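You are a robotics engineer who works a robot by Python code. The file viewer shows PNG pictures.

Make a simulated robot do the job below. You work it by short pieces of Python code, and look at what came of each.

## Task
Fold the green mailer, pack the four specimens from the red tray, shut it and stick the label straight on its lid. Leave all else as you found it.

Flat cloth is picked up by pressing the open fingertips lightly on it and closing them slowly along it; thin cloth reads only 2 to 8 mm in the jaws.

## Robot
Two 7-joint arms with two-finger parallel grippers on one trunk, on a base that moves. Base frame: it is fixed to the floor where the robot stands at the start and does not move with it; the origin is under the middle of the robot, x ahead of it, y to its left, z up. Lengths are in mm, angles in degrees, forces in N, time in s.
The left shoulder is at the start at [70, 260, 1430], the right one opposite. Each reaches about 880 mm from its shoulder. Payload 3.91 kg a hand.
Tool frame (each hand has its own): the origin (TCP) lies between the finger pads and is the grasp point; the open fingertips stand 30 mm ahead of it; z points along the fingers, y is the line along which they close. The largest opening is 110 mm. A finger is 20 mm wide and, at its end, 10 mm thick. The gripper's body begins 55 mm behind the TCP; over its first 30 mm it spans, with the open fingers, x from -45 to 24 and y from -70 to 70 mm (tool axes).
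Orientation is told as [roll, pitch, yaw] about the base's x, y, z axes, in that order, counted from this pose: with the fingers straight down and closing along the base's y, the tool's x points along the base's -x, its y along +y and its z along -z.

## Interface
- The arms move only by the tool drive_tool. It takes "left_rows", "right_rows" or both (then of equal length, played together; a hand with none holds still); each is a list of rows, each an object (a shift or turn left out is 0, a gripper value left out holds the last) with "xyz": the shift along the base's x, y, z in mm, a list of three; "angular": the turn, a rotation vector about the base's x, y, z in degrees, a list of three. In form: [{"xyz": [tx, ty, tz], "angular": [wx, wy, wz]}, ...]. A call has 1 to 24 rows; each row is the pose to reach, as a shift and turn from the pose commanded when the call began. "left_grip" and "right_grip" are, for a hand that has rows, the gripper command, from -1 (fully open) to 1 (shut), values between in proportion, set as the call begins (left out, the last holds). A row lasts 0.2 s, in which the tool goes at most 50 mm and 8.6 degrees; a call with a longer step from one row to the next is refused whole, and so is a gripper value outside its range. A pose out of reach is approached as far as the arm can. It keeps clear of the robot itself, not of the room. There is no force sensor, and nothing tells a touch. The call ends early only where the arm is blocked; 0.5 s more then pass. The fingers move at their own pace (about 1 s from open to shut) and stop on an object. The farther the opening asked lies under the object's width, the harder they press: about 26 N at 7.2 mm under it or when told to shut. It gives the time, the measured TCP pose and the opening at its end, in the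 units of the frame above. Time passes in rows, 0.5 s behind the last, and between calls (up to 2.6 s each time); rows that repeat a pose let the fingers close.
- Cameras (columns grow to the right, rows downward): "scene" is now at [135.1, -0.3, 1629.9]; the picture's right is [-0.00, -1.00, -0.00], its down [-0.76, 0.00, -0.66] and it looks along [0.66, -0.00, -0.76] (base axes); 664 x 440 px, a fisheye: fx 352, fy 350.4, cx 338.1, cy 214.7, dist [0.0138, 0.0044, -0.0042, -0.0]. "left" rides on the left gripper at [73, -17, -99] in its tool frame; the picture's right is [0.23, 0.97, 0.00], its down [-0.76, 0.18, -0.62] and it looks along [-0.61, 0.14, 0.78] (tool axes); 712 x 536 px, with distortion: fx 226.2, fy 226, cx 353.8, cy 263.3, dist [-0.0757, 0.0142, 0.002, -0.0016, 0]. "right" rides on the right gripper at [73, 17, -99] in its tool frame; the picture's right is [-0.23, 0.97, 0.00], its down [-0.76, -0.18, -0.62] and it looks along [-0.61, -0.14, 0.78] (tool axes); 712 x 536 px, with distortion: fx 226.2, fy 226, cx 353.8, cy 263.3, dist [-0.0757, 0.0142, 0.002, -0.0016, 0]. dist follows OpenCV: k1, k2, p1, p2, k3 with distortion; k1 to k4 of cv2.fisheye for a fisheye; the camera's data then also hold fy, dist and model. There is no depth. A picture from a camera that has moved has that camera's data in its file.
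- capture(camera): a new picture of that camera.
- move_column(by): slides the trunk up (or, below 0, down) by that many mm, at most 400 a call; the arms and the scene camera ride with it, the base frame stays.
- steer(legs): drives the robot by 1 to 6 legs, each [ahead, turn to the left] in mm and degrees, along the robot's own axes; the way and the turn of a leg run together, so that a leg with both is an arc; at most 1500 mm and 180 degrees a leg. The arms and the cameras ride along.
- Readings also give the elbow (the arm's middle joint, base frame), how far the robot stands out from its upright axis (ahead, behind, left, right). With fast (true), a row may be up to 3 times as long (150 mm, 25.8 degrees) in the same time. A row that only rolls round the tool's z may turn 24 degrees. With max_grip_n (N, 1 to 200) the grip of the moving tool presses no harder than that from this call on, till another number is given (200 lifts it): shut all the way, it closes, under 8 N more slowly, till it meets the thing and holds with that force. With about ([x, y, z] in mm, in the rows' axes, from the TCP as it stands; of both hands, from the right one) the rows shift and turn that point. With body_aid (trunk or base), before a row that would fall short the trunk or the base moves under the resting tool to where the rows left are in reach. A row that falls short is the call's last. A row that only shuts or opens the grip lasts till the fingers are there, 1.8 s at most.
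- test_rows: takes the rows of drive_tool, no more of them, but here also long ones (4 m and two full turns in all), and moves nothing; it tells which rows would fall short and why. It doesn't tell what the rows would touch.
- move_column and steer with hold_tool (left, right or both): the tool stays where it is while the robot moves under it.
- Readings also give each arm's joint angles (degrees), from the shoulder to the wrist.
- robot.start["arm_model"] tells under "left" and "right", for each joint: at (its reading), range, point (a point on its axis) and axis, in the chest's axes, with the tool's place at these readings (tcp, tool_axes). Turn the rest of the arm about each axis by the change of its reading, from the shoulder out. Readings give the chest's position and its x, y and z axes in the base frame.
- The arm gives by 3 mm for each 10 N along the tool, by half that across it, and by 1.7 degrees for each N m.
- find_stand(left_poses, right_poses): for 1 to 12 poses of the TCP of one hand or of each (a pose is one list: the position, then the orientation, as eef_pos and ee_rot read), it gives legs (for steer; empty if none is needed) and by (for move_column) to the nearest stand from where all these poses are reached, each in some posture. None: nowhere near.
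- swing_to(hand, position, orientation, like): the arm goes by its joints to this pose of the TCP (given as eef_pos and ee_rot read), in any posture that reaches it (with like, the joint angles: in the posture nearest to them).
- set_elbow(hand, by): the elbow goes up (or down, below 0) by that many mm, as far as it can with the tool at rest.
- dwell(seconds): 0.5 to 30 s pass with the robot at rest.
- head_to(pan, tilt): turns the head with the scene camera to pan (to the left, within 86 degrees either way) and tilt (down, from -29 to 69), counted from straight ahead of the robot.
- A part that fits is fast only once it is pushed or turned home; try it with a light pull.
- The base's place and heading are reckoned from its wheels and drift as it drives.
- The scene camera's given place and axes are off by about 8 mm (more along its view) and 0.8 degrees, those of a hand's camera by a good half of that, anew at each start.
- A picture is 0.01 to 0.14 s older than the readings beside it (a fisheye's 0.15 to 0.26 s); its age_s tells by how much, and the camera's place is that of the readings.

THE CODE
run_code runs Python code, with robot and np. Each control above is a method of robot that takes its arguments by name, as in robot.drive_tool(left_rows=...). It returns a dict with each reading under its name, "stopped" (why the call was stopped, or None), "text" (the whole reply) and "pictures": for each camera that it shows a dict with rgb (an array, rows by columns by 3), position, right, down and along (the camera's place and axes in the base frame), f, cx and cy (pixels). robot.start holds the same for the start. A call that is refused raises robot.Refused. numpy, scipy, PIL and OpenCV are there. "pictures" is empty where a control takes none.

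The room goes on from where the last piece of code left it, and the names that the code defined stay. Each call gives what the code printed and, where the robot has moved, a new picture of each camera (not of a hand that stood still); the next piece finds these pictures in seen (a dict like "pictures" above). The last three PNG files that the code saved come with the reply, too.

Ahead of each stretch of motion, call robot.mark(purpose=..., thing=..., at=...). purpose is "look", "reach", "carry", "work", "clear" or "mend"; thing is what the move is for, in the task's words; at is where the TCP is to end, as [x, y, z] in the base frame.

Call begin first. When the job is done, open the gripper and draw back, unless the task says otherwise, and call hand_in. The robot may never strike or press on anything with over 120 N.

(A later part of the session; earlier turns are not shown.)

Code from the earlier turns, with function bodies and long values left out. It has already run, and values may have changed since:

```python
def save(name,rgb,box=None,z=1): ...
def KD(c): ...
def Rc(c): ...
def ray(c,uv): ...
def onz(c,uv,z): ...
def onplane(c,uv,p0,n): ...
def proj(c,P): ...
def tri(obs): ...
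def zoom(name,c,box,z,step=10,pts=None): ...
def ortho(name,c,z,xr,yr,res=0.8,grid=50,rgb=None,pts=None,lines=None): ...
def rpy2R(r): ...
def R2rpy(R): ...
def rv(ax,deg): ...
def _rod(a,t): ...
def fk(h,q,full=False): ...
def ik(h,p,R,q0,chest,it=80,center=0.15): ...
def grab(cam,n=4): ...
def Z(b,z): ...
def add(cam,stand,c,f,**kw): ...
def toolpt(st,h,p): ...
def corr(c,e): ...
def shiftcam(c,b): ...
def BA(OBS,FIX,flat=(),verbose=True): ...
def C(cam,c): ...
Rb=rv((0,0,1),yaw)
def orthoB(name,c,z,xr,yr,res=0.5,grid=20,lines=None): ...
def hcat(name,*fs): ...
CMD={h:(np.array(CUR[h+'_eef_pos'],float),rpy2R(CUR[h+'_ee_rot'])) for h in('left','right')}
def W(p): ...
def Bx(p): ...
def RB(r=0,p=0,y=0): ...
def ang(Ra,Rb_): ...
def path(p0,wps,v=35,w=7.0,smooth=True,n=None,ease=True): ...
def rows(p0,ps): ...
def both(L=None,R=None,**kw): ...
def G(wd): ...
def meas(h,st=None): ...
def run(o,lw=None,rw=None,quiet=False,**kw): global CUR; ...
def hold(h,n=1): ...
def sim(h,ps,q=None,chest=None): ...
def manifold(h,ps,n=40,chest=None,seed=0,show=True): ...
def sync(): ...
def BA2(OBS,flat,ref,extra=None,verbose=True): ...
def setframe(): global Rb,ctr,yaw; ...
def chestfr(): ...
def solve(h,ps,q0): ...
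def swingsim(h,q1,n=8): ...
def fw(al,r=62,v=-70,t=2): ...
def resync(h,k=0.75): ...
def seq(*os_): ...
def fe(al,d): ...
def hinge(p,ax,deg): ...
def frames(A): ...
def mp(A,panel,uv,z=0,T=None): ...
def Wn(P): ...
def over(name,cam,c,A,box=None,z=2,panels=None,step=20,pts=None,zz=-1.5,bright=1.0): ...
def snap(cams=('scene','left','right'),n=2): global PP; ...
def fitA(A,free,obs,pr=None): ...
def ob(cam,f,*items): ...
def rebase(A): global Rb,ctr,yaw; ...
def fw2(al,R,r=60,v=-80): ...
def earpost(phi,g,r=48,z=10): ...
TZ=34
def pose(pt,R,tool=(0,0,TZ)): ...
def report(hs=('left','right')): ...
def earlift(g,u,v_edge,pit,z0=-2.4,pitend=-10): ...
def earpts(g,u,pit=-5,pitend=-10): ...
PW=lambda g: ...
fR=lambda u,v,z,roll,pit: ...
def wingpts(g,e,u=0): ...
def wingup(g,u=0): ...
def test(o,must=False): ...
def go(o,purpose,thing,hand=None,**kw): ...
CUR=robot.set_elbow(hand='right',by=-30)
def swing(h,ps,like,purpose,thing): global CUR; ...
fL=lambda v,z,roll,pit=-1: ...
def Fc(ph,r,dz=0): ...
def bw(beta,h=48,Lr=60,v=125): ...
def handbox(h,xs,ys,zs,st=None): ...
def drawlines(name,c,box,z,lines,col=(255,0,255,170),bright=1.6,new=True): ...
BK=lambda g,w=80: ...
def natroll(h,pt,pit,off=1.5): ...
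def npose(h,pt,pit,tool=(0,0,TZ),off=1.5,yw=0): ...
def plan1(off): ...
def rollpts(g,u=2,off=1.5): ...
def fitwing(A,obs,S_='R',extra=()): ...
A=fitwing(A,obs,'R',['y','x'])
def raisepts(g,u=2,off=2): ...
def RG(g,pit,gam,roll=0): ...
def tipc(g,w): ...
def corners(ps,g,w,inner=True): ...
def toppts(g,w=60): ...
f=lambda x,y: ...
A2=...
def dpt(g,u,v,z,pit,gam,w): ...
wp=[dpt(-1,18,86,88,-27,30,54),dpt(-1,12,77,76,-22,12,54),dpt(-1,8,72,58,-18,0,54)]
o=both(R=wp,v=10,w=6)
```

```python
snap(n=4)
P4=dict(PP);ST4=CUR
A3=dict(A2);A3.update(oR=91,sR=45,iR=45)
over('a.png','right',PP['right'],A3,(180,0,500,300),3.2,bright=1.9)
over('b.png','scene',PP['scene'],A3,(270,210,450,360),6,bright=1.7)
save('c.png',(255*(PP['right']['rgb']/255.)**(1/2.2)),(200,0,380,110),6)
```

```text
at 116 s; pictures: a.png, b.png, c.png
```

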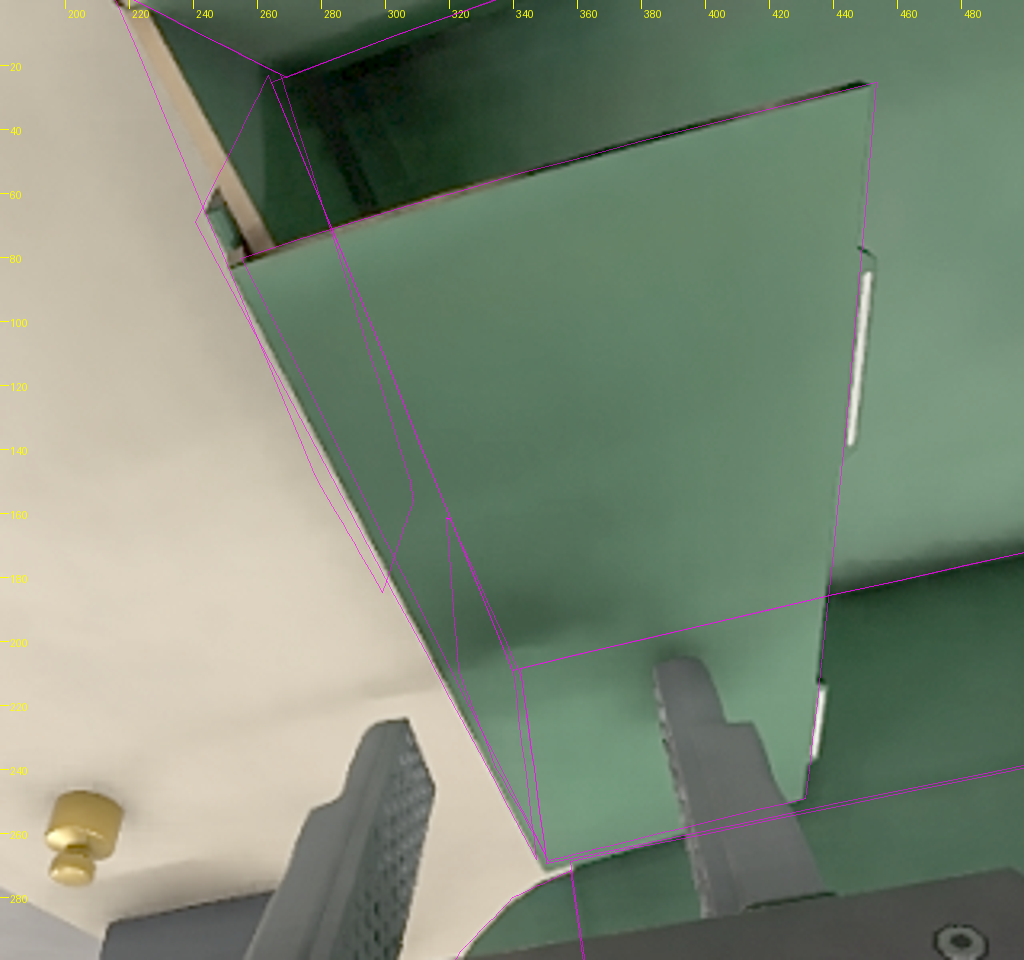

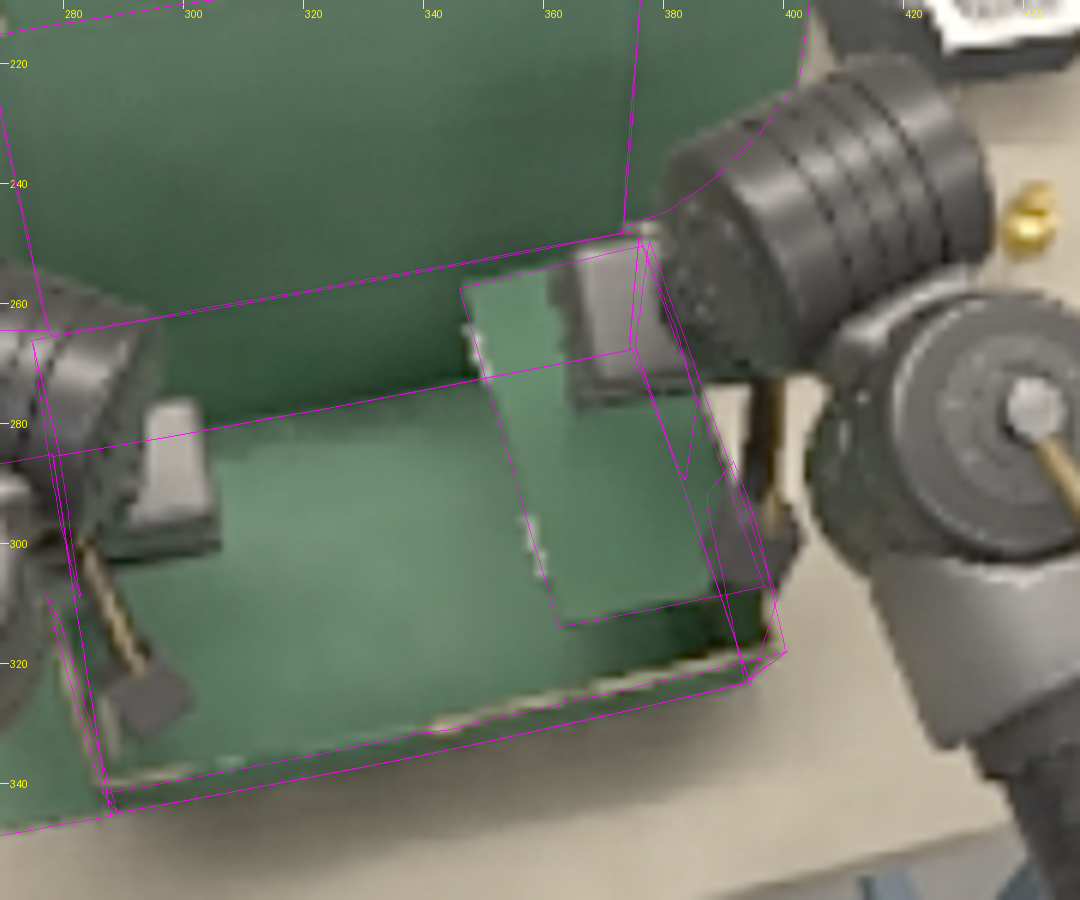

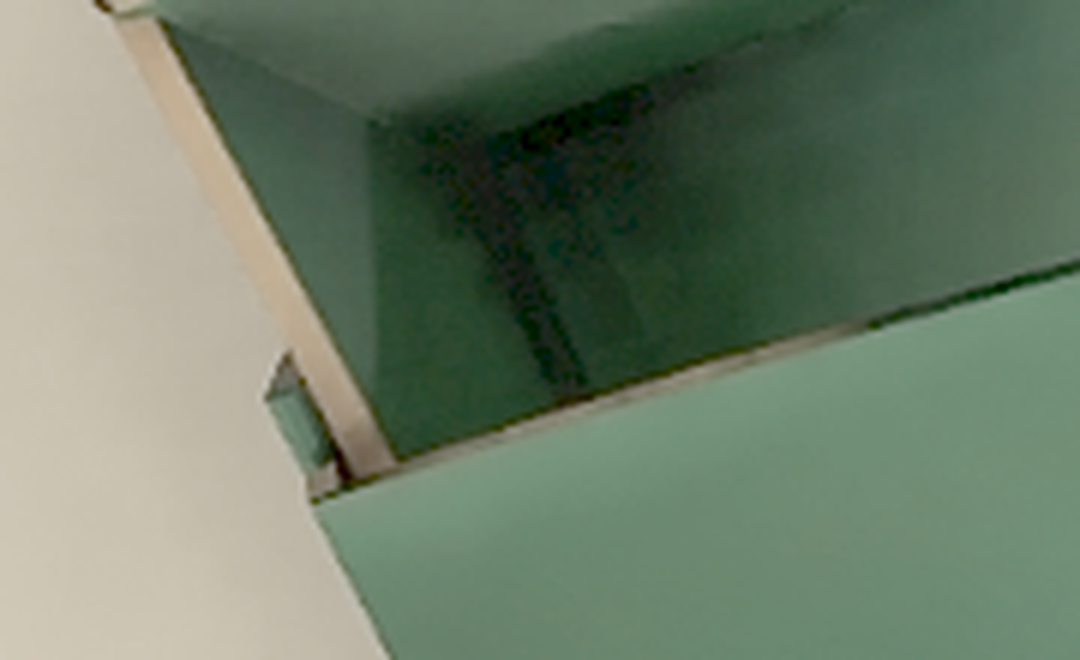

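```python
def PT(g,w): return (0,-g*w/2,TZ)
def ppt(g,u,v,z,pit,gam,w,roll=0): return pose((u,g*v,z),RG(g,pit,gam,roll),PT(g,w))
m1=both(R=[ppt(-1,13,83,88,-22,10,54)+(14,),ppt(-1,-5,94,90,-30,35,54),ppt(-1,-30,99,90,-30,45,54)],v=14,w=7)
for p in m1['right']: print(corners(p,-1,54,True)[[0,2]].round(0).tolist(),corners(p,-1,54,False)[[0,2]].round(0).tolist())
test(m1)
w2=[ppt(-1,-20,89,89,-24,58,100),ppt(-1,-20,88,87,-19,75,100),ppt(-1,-16,87,86,-17,88,100)]
r2=path(m1['right'][-1],w2,v=14,w=7)
print()
for p in r2: print(corners(p,-1,100,True)[[0,2]].round(0).tolist(),corners(p,-1,100,False)[[0,2]].round(0).tolist())
w3=[ppt(-1,13,82,85,-17,90,100),ppt(-1,14,82,60,-12,90,100),ppt(-1,16,92,38,-6,90,100),ppt(-1,17,108,22,-2,90,100)]
r3=path(r2[-1],w3,v=14,w=7)
test({'right':m1['right']+r2+r3})
for r in (m1['right'],m1['right']+r2,m1['right']+r2+r3): sim('right',r)
```

```text
[[0.0, -78.0, 65.0], [19.0, -79.0, 71.0]] [[-2.0, -132.0, 64.0], [17.0, -133.0, 70.0]]
[[3.0, -80.0, 81.0], [21.0, -83.0, 88.0]] [[-4.0, -134.0, 78.0], [15.0, -136.0, 85.0]]
[[5.0, -82.0, 85.0], [23.0, -86.0, 92.0]] [[-6.0, -135.0, 80.0], [12.0, -139.0, 88.0]]
[[3.0, -83.0, 85.0], [20.0, -90.0, 93.0]] [[-13.0, -134.0, 78.0], [4.0, -141.0, 85.0]]
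[[-2.0, -85.0, 85.0], [14.0, -94.0, 93.0]] [[-23.0, -134.0, 74.0], [-7.0, -143.0, 82.0]]
[[-9.0, -87.0, 86.0], [6.0, -98.0, 94.0]] [[-34.0, -133.0, 71.0], [-20.0, -144.0, 80.0]]
[[-18.0, -89.0, 86.0], [-4.0, -102.0, 94.0]] [[-46.0, -132.0, 69.0], [-33.0, -144.0, 77.0]]
[[-29.0, -91.0, 86.0], [-17.0, -105.0, 94.0]] [[-61.0, -131.0, 68.0], [-48.0, -144.0, 75.0]]
[[-36.0, -92.0, 86.0], [-24.0, -106.0, 94.0]] [[-69.0, -130.0, 67.0], [-57.0, -144.0, 74.0]]
9 rows: every row is in reach

[[-23.0, -77.0, 92.0], [-11.0, -92.0, 99.0]] [[-88.0, -144.0, 57.0], [-76.0, -159.0, 63.0]]
[[-24.0, -79.0, 88.0], [-14.0, -95.0, 93.0]] [[-97.0, -138.0, 53.0], [-86.0, -154.0, 58.0]]
[[-25.0, -81.0, 87.0], [-15.0, -98.0, 91.0]] [[-104.0, -131.0, 52.0], [-95.0, -149.0, 56.0]]
[[-24.0, -81.0, 87.0], [-17.0, -99.0, 90.0]] [[-109.0, -121.0, 53.0], [-102.0, -140.0, 56.0]]
[[-23.0, -79.0, 86.0], [-17.0, -98.0, 89.0]] [[-113.0, -110.0, 54.0], [-107.0, -129.0, 56.0]]
[[-21.0, -78.0, 86.0], [-17.0, -98.0, 87.0]] [[-114.0, -98.0, 55.0], [-110.0, -118.0, 56.0]]
[[-18.0, -77.0, 86.0], [-16.0, -97.0, 87.0]] [[-113.0, -86.0, 56.0], [-111.0, -106.0, 57.0]]
[[-16.0, -77.0, 86.0], [-16.0, -97.0, 86.0]] [[-112.0, -80.0, 57.0], [-111.0, -100.0, 57.0]]
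25 rows: every row is in reach
right end q [  4.   6. -29. 109.  12. -81.  50.] min margin 20 max err 0.0
right end q [ 12.   4. -40. 104.  33. -96.  84.] min margin 19 max err 0.0
right end q [ 19.  -5. -27.  79.  29. -98.  75.] min margin 17 max err 0.0
at 116 s; pictures: scene
```

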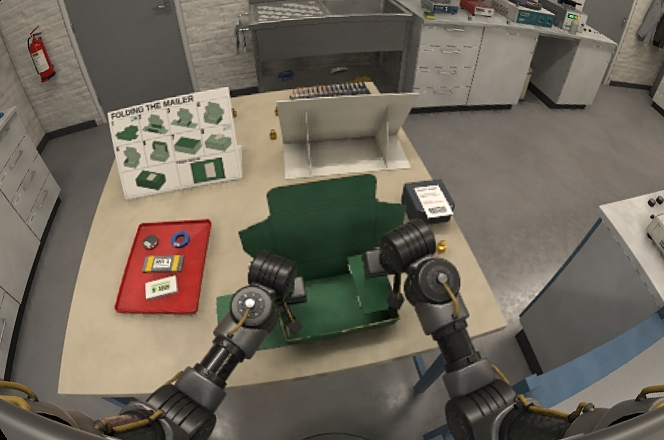

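```python
go(m1,'mend','right side wall of the mailer',rw=54)
e=Rb.T@(meas('right')[0]-CMD['right'][0])
if np.linalg.norm(e)<7:
    go({'right':path(CMD['right'],w2,v=14,w=7,ease=False)},'mend','front wall of the mailer',rw=100)
snap()
report()
over('a.png','right',PP['right'],A3,(100,0,600,330),2.2,bright=1.7)
over('b.png','scene',PP['scene'],A3,(270,210,450,360),6,bright=1.7)
```

```text
9 rows: every row is in reach
right tip(box) [ -44.  -120.    82.1] rpy [ 22.6 -20.9 -49.2] err [ 2.3 -2.   1.5] 0.4 w 54.4 q [4, 5, -29, 110, 14, -81, 48]
7 rows: every row is in reach
right tip(box) [-63.  -89.4  70.5] rpy [ 17.3  -0.7 -88.2] err [ 0.6 -0.6 -0.9] 0.3 w 100.1 q [12, 5, -41, 104, 34, -96, 83]
left tip(box) [ 14.1 121.9   1.9] rpy [  0.  -10.7   0.8] err [ 2.6 -1.   8.8] 0.7 w 2.4 q [13, 1, -28, 86, 8, -90, 33]
right tip(box) [-63.  -89.4  70.5] rpy [ 17.3  -0.7 -88.2] err [ 0.6 -0.6 -0.9] 0.3 w 100.1 q [12, 5, -41, 104, 34, -96, 83]
at 120 s; pictures: scene, right, a.png, b.png
```

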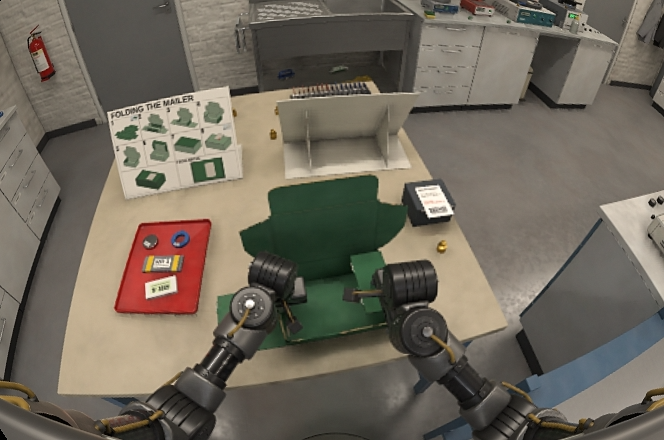

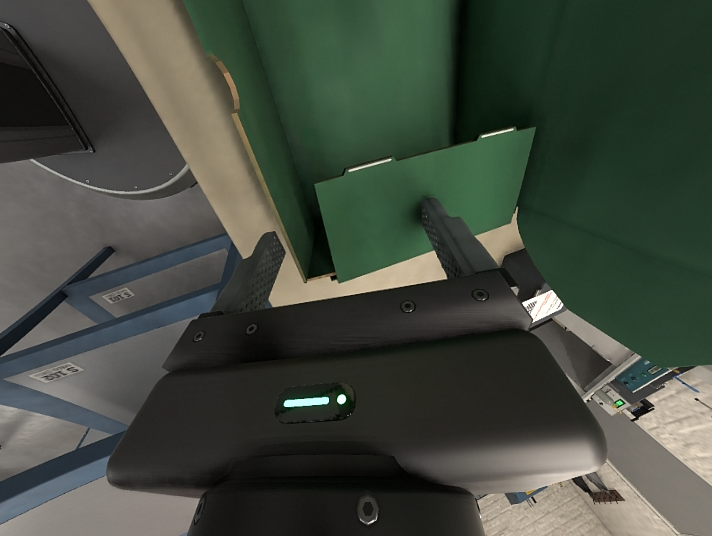

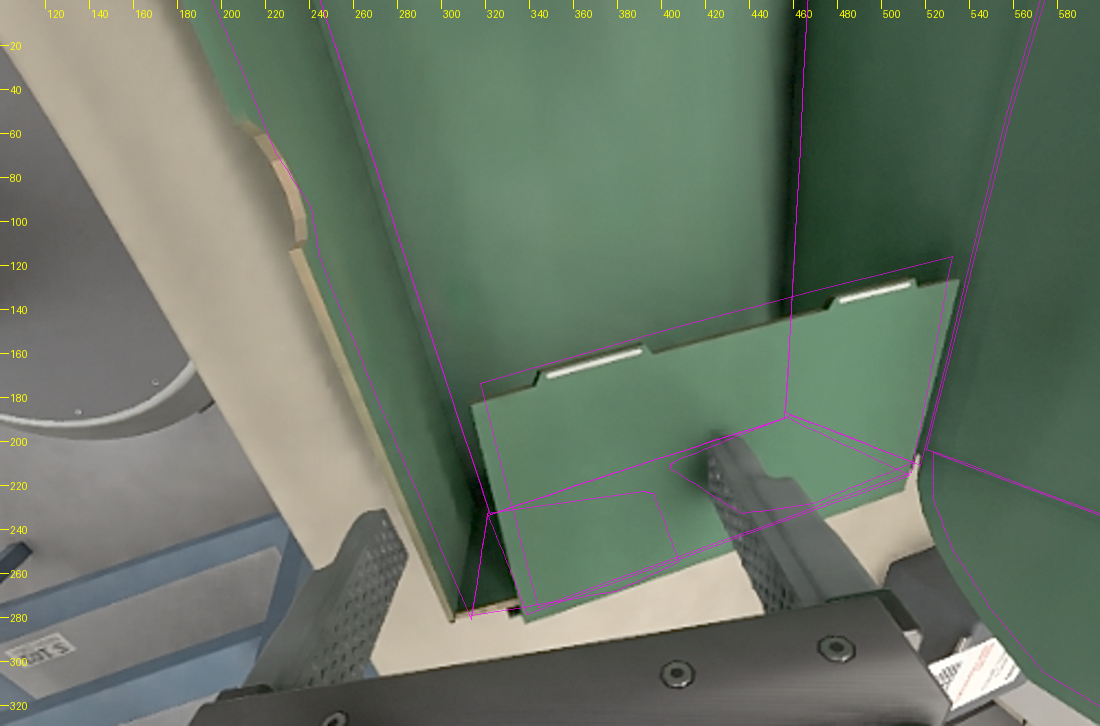

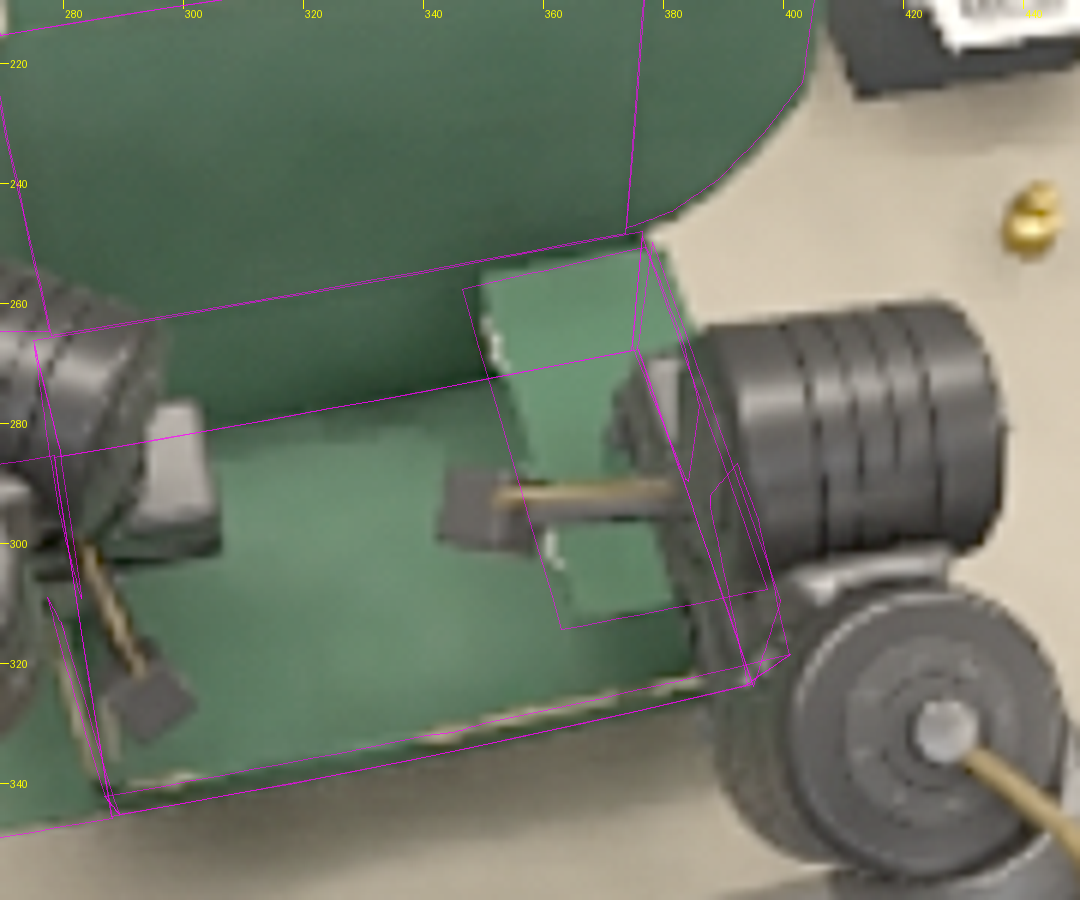

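```python
f=Z((100,0),2.2)
obs=ob('right',f,('iR',(-75.3,-285.7),-3,(473,406)),('iR',(75.3,-285.7),-3,(958,281)),('iR',(-78,-210),-3,(524,622)),('iR',(78,-210),-3,(905,489)),('F',(-157,-123),-3,(451,621)),('F',(-157,-12),-3,(291,252)))
A4=fitA(A3,['oR','sR','iR','F','x','y'],obs,pr={'x':0.3,'y':0.3,'sR':0.05})
print(mp(A4,'iR',[(-75,-285.7),(0,-210)],-3), mp(A4,'F',[(-157,-123)],-3))
print(corners(meas('right'),-1,100,True).round(1),corners(meas('right'),-1,100,False).round(1))
over('a.png','right',PP['right'],A4,(240,160,400,300),6,bright=2)
```

```text
{'oR': 85.3, 'sR': 41.9, 'iR': 50.2, 'F': 74.8, 'x': -4.4, 'y': 4.7} res [[-0.2, 2.3], [-0.2, -2.5], [2.7, 0.4], [-0.4, -1.3], [0.5, -2.7], [-0.3, 0.6]]
[[ -79.4  -48.5   85.9]
 [  -4.4 -124.1   82.5]] [[-106.8 -118.3   71.4]]
[[-15.6 -77.7  85.3]
 [ -6.1 -77.4  88.3]
 [-15.  -97.7  85.5]
 [ -5.4 -97.4  88.5]] [[-111.   -81.2   55.6]
 [-120.6  -81.5   52.6]
 [-110.4 -101.1   55.8]
 [-119.9 -101.5   52.8]]
at 120 s; pictures: a.png
```

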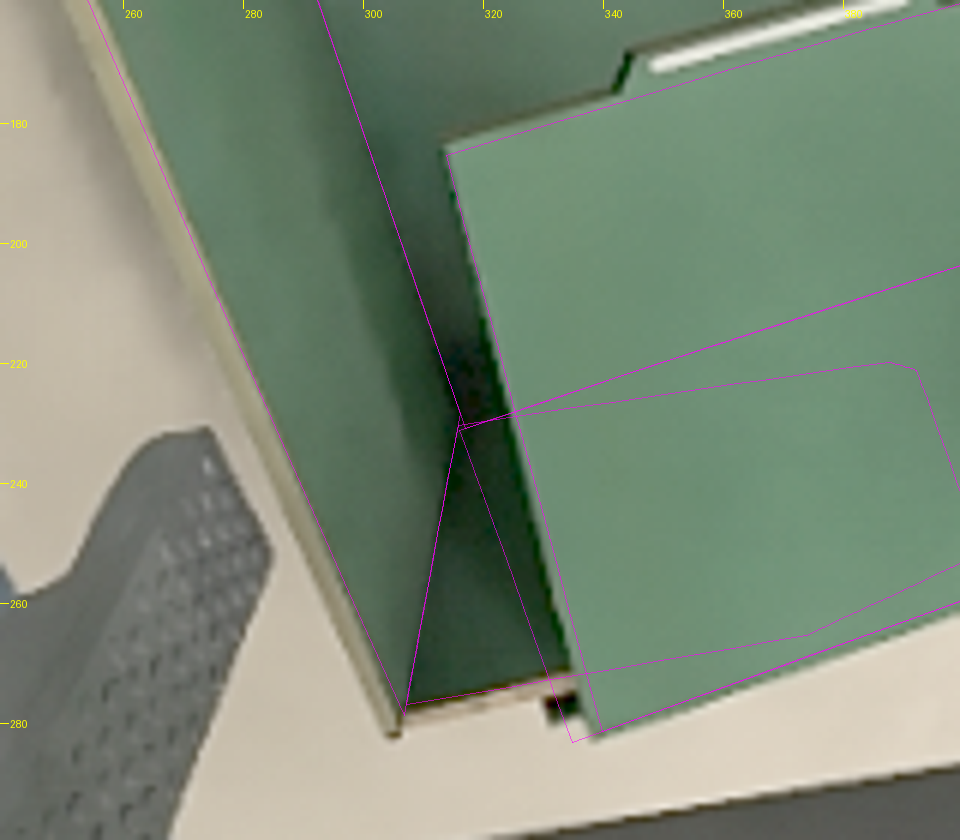

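```python
o=both(R=[ppt(-1,9.5,81,85,-16.5,90,100),ppt(-1,11.5,80,75,-15,90,100)+(7,)],v=10,w=6)
print(corners(o['right'][-1],-1,100,False).round(1))
go(o,'work','front wall and right side wall of the mailer')
snap()
A5=dict(A4);A5.update(F=89,oR=89,sR=50,iR=46)
over('a.png','right',PP['right'],A5,(180,0,600,330),2.5,bright=1.7)
over('b.png','scene',PP['scene'],dict(A5,x=0,y=0),(270,210,450,360),6,bright=1.7)
```

```text
[[-85.1 -70.   49.1]
 [-94.8 -70.   46.5]
 [-85.1 -90.   49.1]
 [-94.8 -90.   46.5]]
5 rows: every row is in reach
right tip(box) [-36.  -80.5  64.6] rpy [ 15.1   0.  -90.1] err [ 0.7 -0.5  2.5] 0.1 w 100.3 q [15, 0, -38, 96, 34, -95, 82]
at 121 s; pictures: scene, right, a.png, b.png
```

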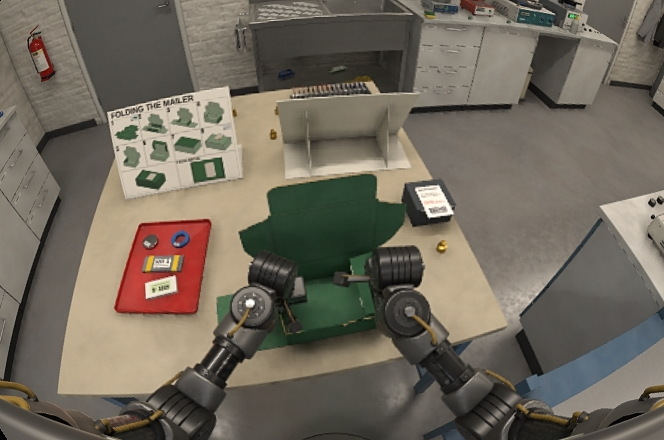

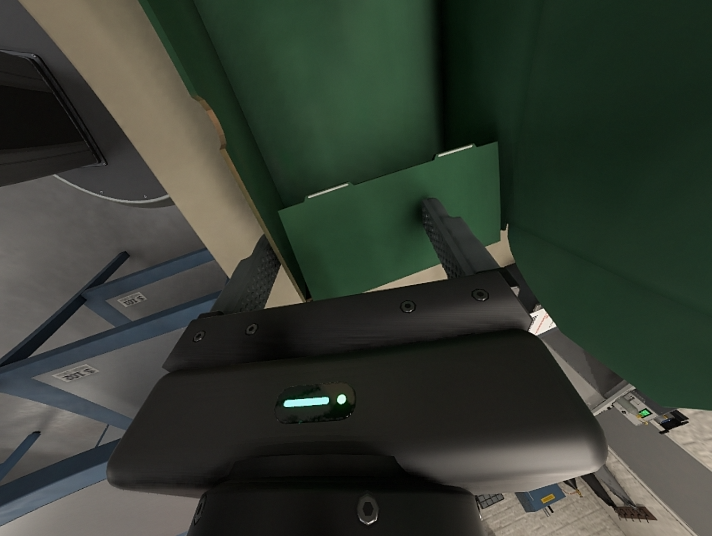

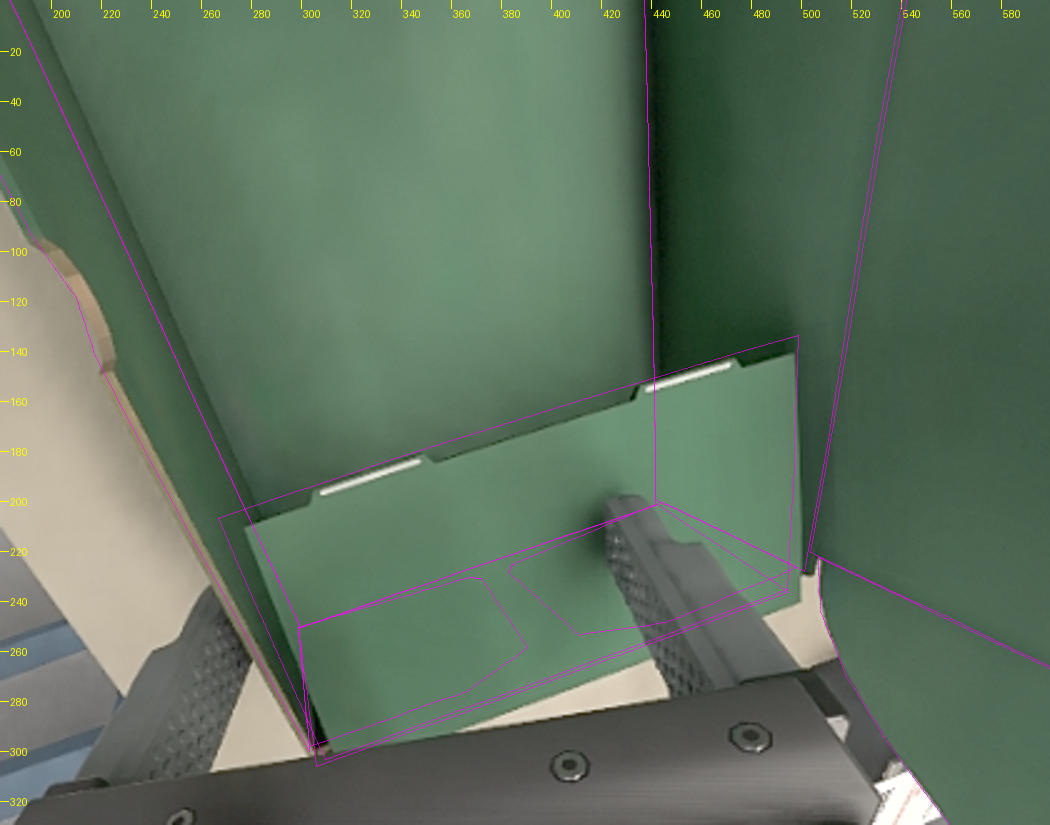

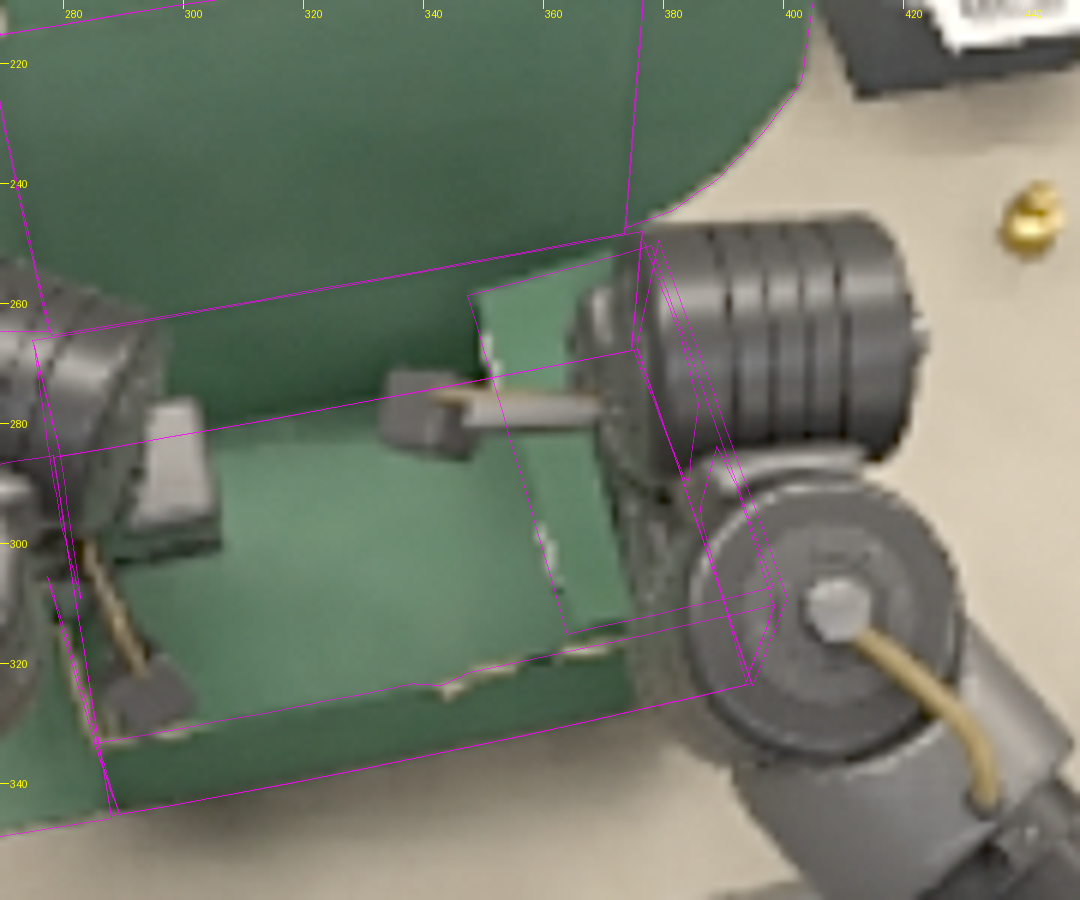

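```python
f=Z((180,0),2.5)
obs=ob('right',f,('iR',(-75.3,-285.7),-3,(245,529)),('iR',(75.3,-285.7),-3,(794,353)),('iR',(78,-210),-3,(800,602)),('F',(-157,-12),-1.5,(107,372)),('F',(-157,-123),-1.5,(318,748)),('B',(158,-123),0,(803,575)))
A5=fitA(A5,['oR','sR','iR','F','x','y'],obs,pr={'x':0.3,'y':0.3,'sR':0.05})
print(mp(A5,'iR',[(-75,-285.7),(0,-210)],-3), mp(A5,'F',[(-157,-123)],-3))
print(corners(meas('right'),-1,100,True).round(1),corners(meas('right'),-1,100,False).round(1))
over('a.png','right',PP['right'],A5,(420,120,560,280),6,bright=2)
```

```text
{'oR': 86.8, 'sR': 39.1, 'iR': 64.2, 'F': 87.2, 'x': -1.1, 'y': 3.6} res [[-0.7, 0.1], [-0.1, 0.3], [-0.3, -0.2], [0.9, -0.1], [-1.5, 1.7], [2.3, -1.0]]
[[ -76.1  -48.4   69.4]
 [  -1.1 -123.    82.7]] [[ -87.3 -119.4   74.3]]
[[ 12.3 -70.6  77.6]
 [ 21.9 -70.6  80.2]
 [ 12.2 -90.6  77.6]
 [ 21.9 -90.6  80.2]] [[-84.3 -70.5  51.6]
 [-93.9 -70.5  48.9]
 [-84.3 -90.5  51.6]
 [-94.  -90.5  48.9]]
at 121 s; pictures: a.png
```

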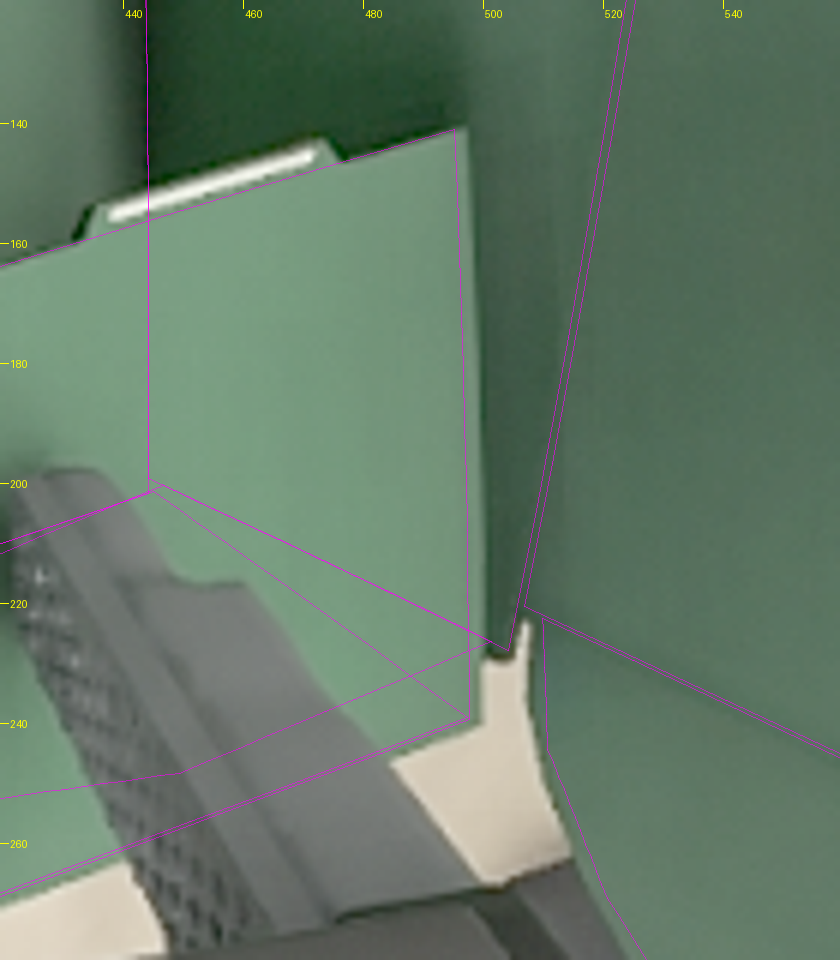

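```python
def fpt(g,v,z,pit,nu=-83.3,w=100,roll=0): return ppt(g,nu+w*np.cos(np.radians(pit)),v,z,pit,90,w,roll)
o=both(R=[fpt(-1,78,63,-11.5)],v=6,w=6)
go(o,'work','right side wall of the mailer')
e=Rb.T@(meas('right')[0]-CMD['right'][0])
if e[2]<6:
    o=both(R=[fpt(-1,80,48,-7)],v=7,w=6)
    go(o,'work','right side wall of the mailer')
snap()
A6=dict(A5);A6.update(F=89,oR=89,sR=60,iR=70)
over('a.png','right',PP['right'],A6,(180,0,600,330),2.5,bright=1.7)
over('b.png','scene',PP['scene'],dict(A6,x=0,y=0),(270,210,450,360),6,bright=1.7)
```

```text
2 rows: every row is in reach
right tip(box) [-33.8 -77.6  54.9] rpy [ 11.4   0.  -90. ] err [0.6 0.4 1.9] 0.1 w 100.8 q [16, -2, -36, 92, 33, -97, 81]
2 rows: every row is in reach
right tip(box) [-35.  -80.4  43.4] rpy [  7.2  -0.1 -89.6] err [-1.4 -0.4  1.5] 0.5 w 100.5 q [17, -3, -34, 87, 32, -98, 80]
at 123 s; pictures: scene, right, a.png, b.png
```

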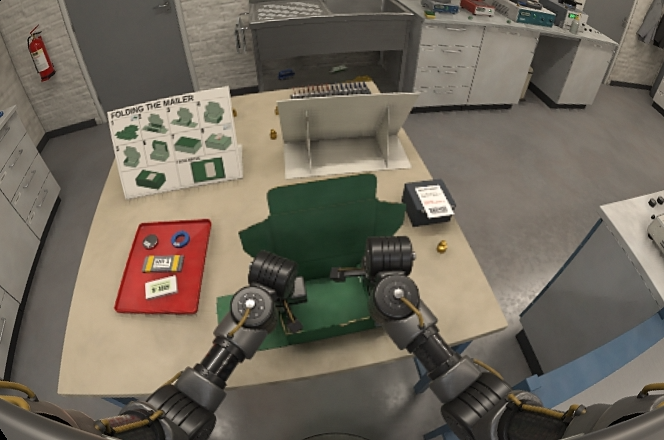

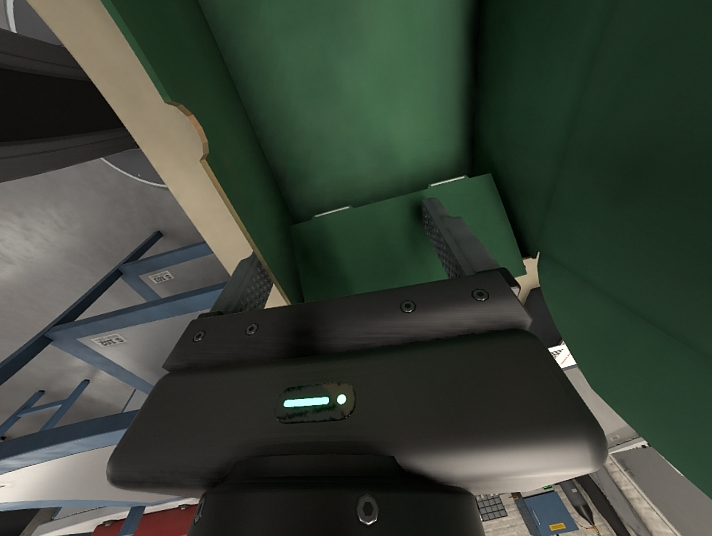

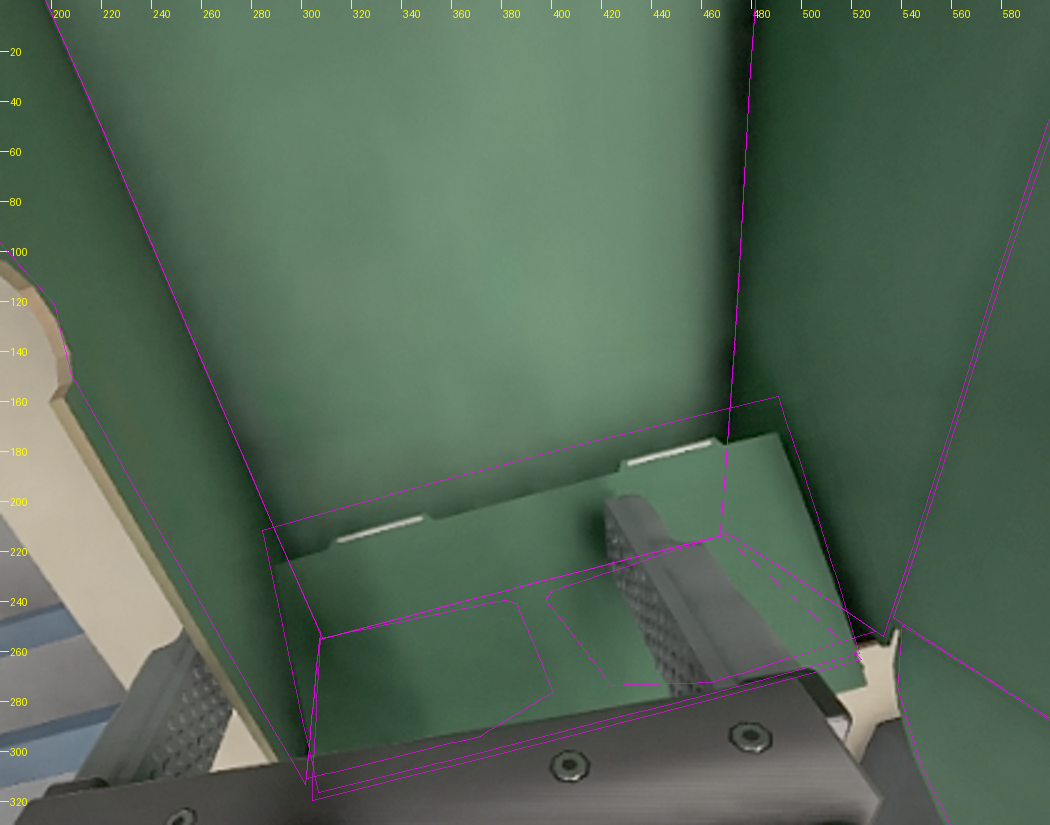

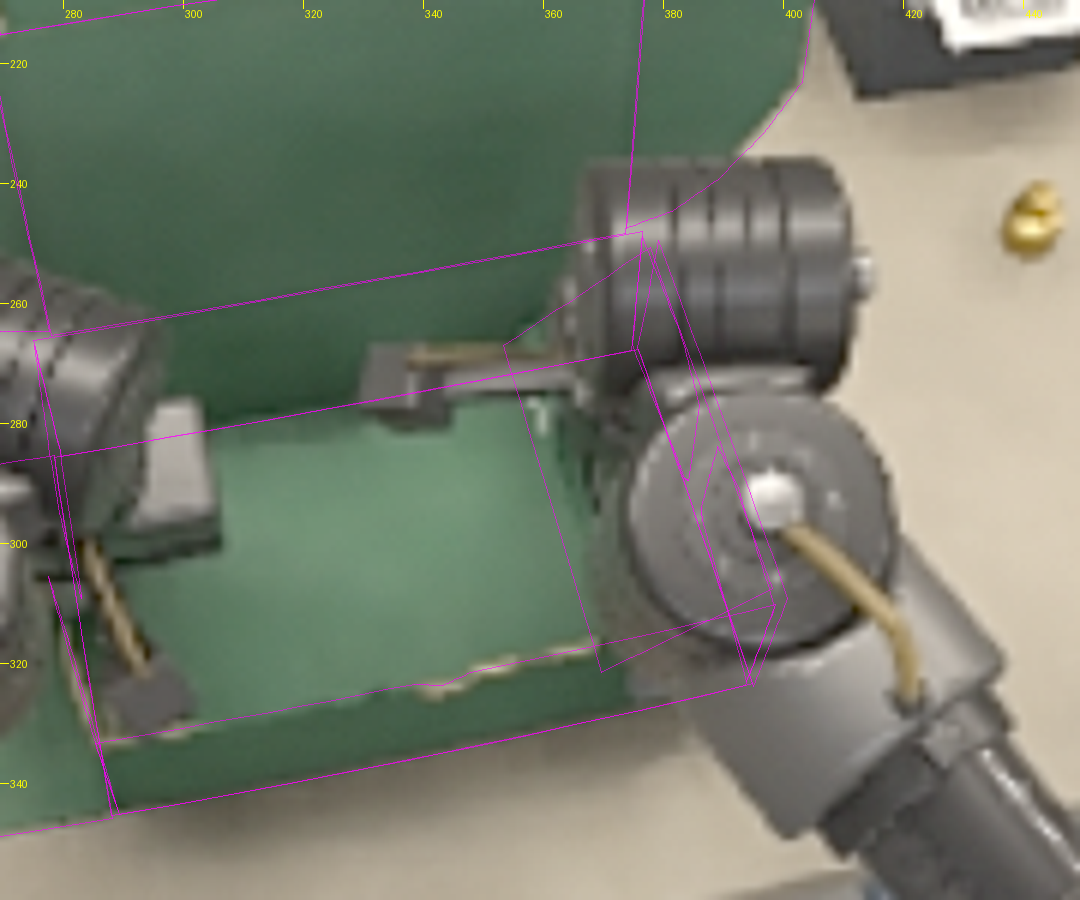

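```python
obs=ob('right',f,('iR',(-75.3,-285.7),-3,(276,566)),('iR',(75.3,-285.7),-3,(778,433)),('iR',(78,-210),-3,(866,685)),('F',(-157,-12),-1.5,(58,400)),('B',(158,-123),0,(882,646)),('lid',(159,-115.5),0,(898,628)))
A6=fitA(A6,['oR','sR','iR','F','x','y','B'],obs,pr={'x':0.3,'y':0.3,'sR':0.05,'B':0.3})
print(mp(A6,'iR',[(-75,-285.7),(0,-210)],-3), mp(A6,'F',[(-157,-123)],-3))
print(corners(meas('right'),-1,100,True).round(1),corners(meas('right'),-1,100,False).round(1))
over('a.png','right',PP['right'],A6,(420,140,580,300),6,bright=2.2)
save('b.png',(255*(PP['left']['rgb']/255.)**(1/1.4)),None,1.3)
```

```text
{'oR': 85.4, 'sR': 23.7, 'iR': 111.6, 'F': 85.0, 'x': -0.6, 'y': 1.8, 'B': 83.0} res [[0.6, -1.0], [0.4, 0.4], [-1.7, -0.2], [0.2, 0.7], [0.3, -1.7], [-2.2, -2.0]]
[[ -75.6  -70.1   33.7]
 [  -0.6 -127.5   83.1]] [[ -89.7 -121.2   74.1]]
[[ 14.5 -70.   49.6]
 [ 24.4 -69.9  50.9]
 [ 14.7 -90.   49.7]
 [ 24.6 -89.9  50.9]] [[-84.7 -70.8  37.1]
 [-94.6 -70.9  35.8]
 [-84.5 -90.8  37.1]
 [-94.4 -90.9  35.9]]
at 123 s; pictures: a.png, b.png
```

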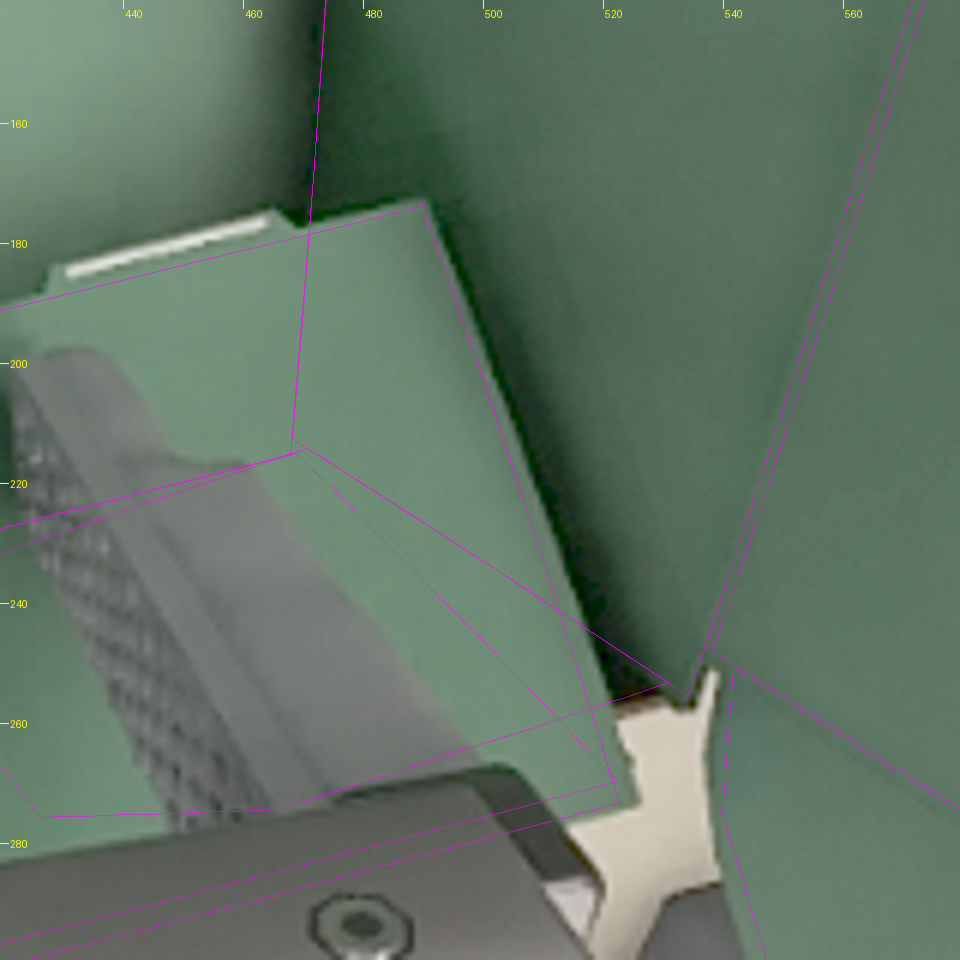

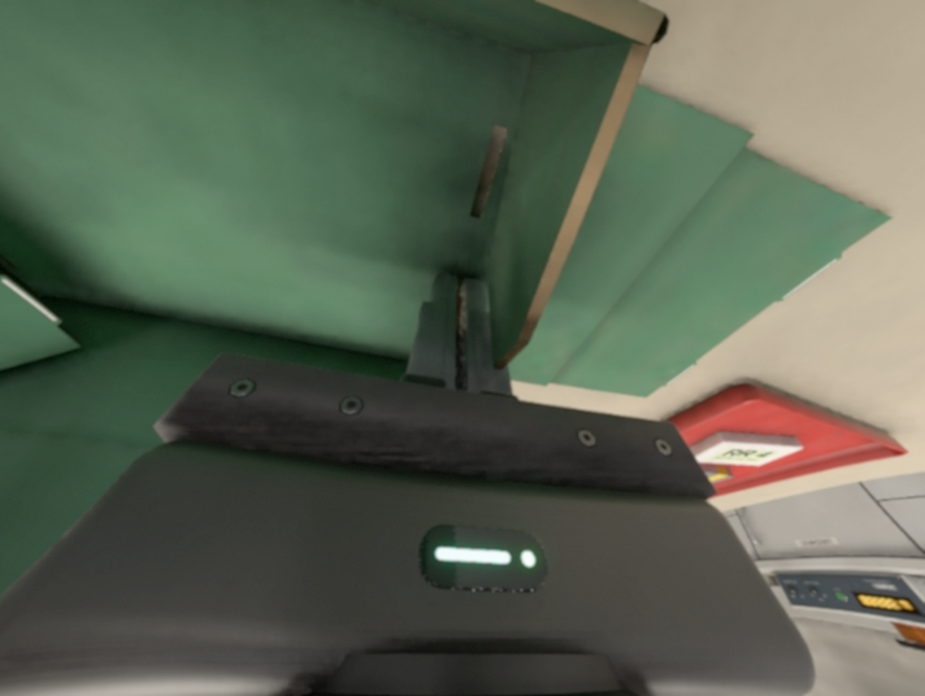

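```python
o=both(R=[fpt(-1,82,36,-4,-82.8),fpt(-1,92,30,-2,-82.5),fpt(-1,101,29,-1,-82.3)],v=7,w=5)
go(o,'work','right side wall of the mailer')
print(CUR['text'][:200])
snap()
A7=dict(A6);A7.update(F=89,oR=89,sR=83,iR=85)
over('a.png','right',PP['right'],A7,(180,60,620,340),2.5,bright=2)
over('b.png','scene',PP['scene'],dict(A7,x=0,y=0),(270,210,450,360),6,bright=1.7)
```

```text
6 rows: every row is in reach
right tip(box) [-31.2 -97.5  29.1] rpy [  1.4   0.3 -89.3] err [0.9 3.4 1. ] 0.9 w 100.4 q [20, -5, -28, 80, 30, -100, 76]
time: 124.8
left_eef_pos: [928.6, -27.9, 893.2]
left_ee_rot: [0.0, -10.5, 4.0]
left_width: 2.4
left_joint angles: [13.3, 0.7, -28.1, 86.2, 8.2, -89.9, 33.6]
left_elbow: [645.6, 148.3, 1068.5]
right_ee
at 125 s; pictures: scene, right, a.png, b.png
```

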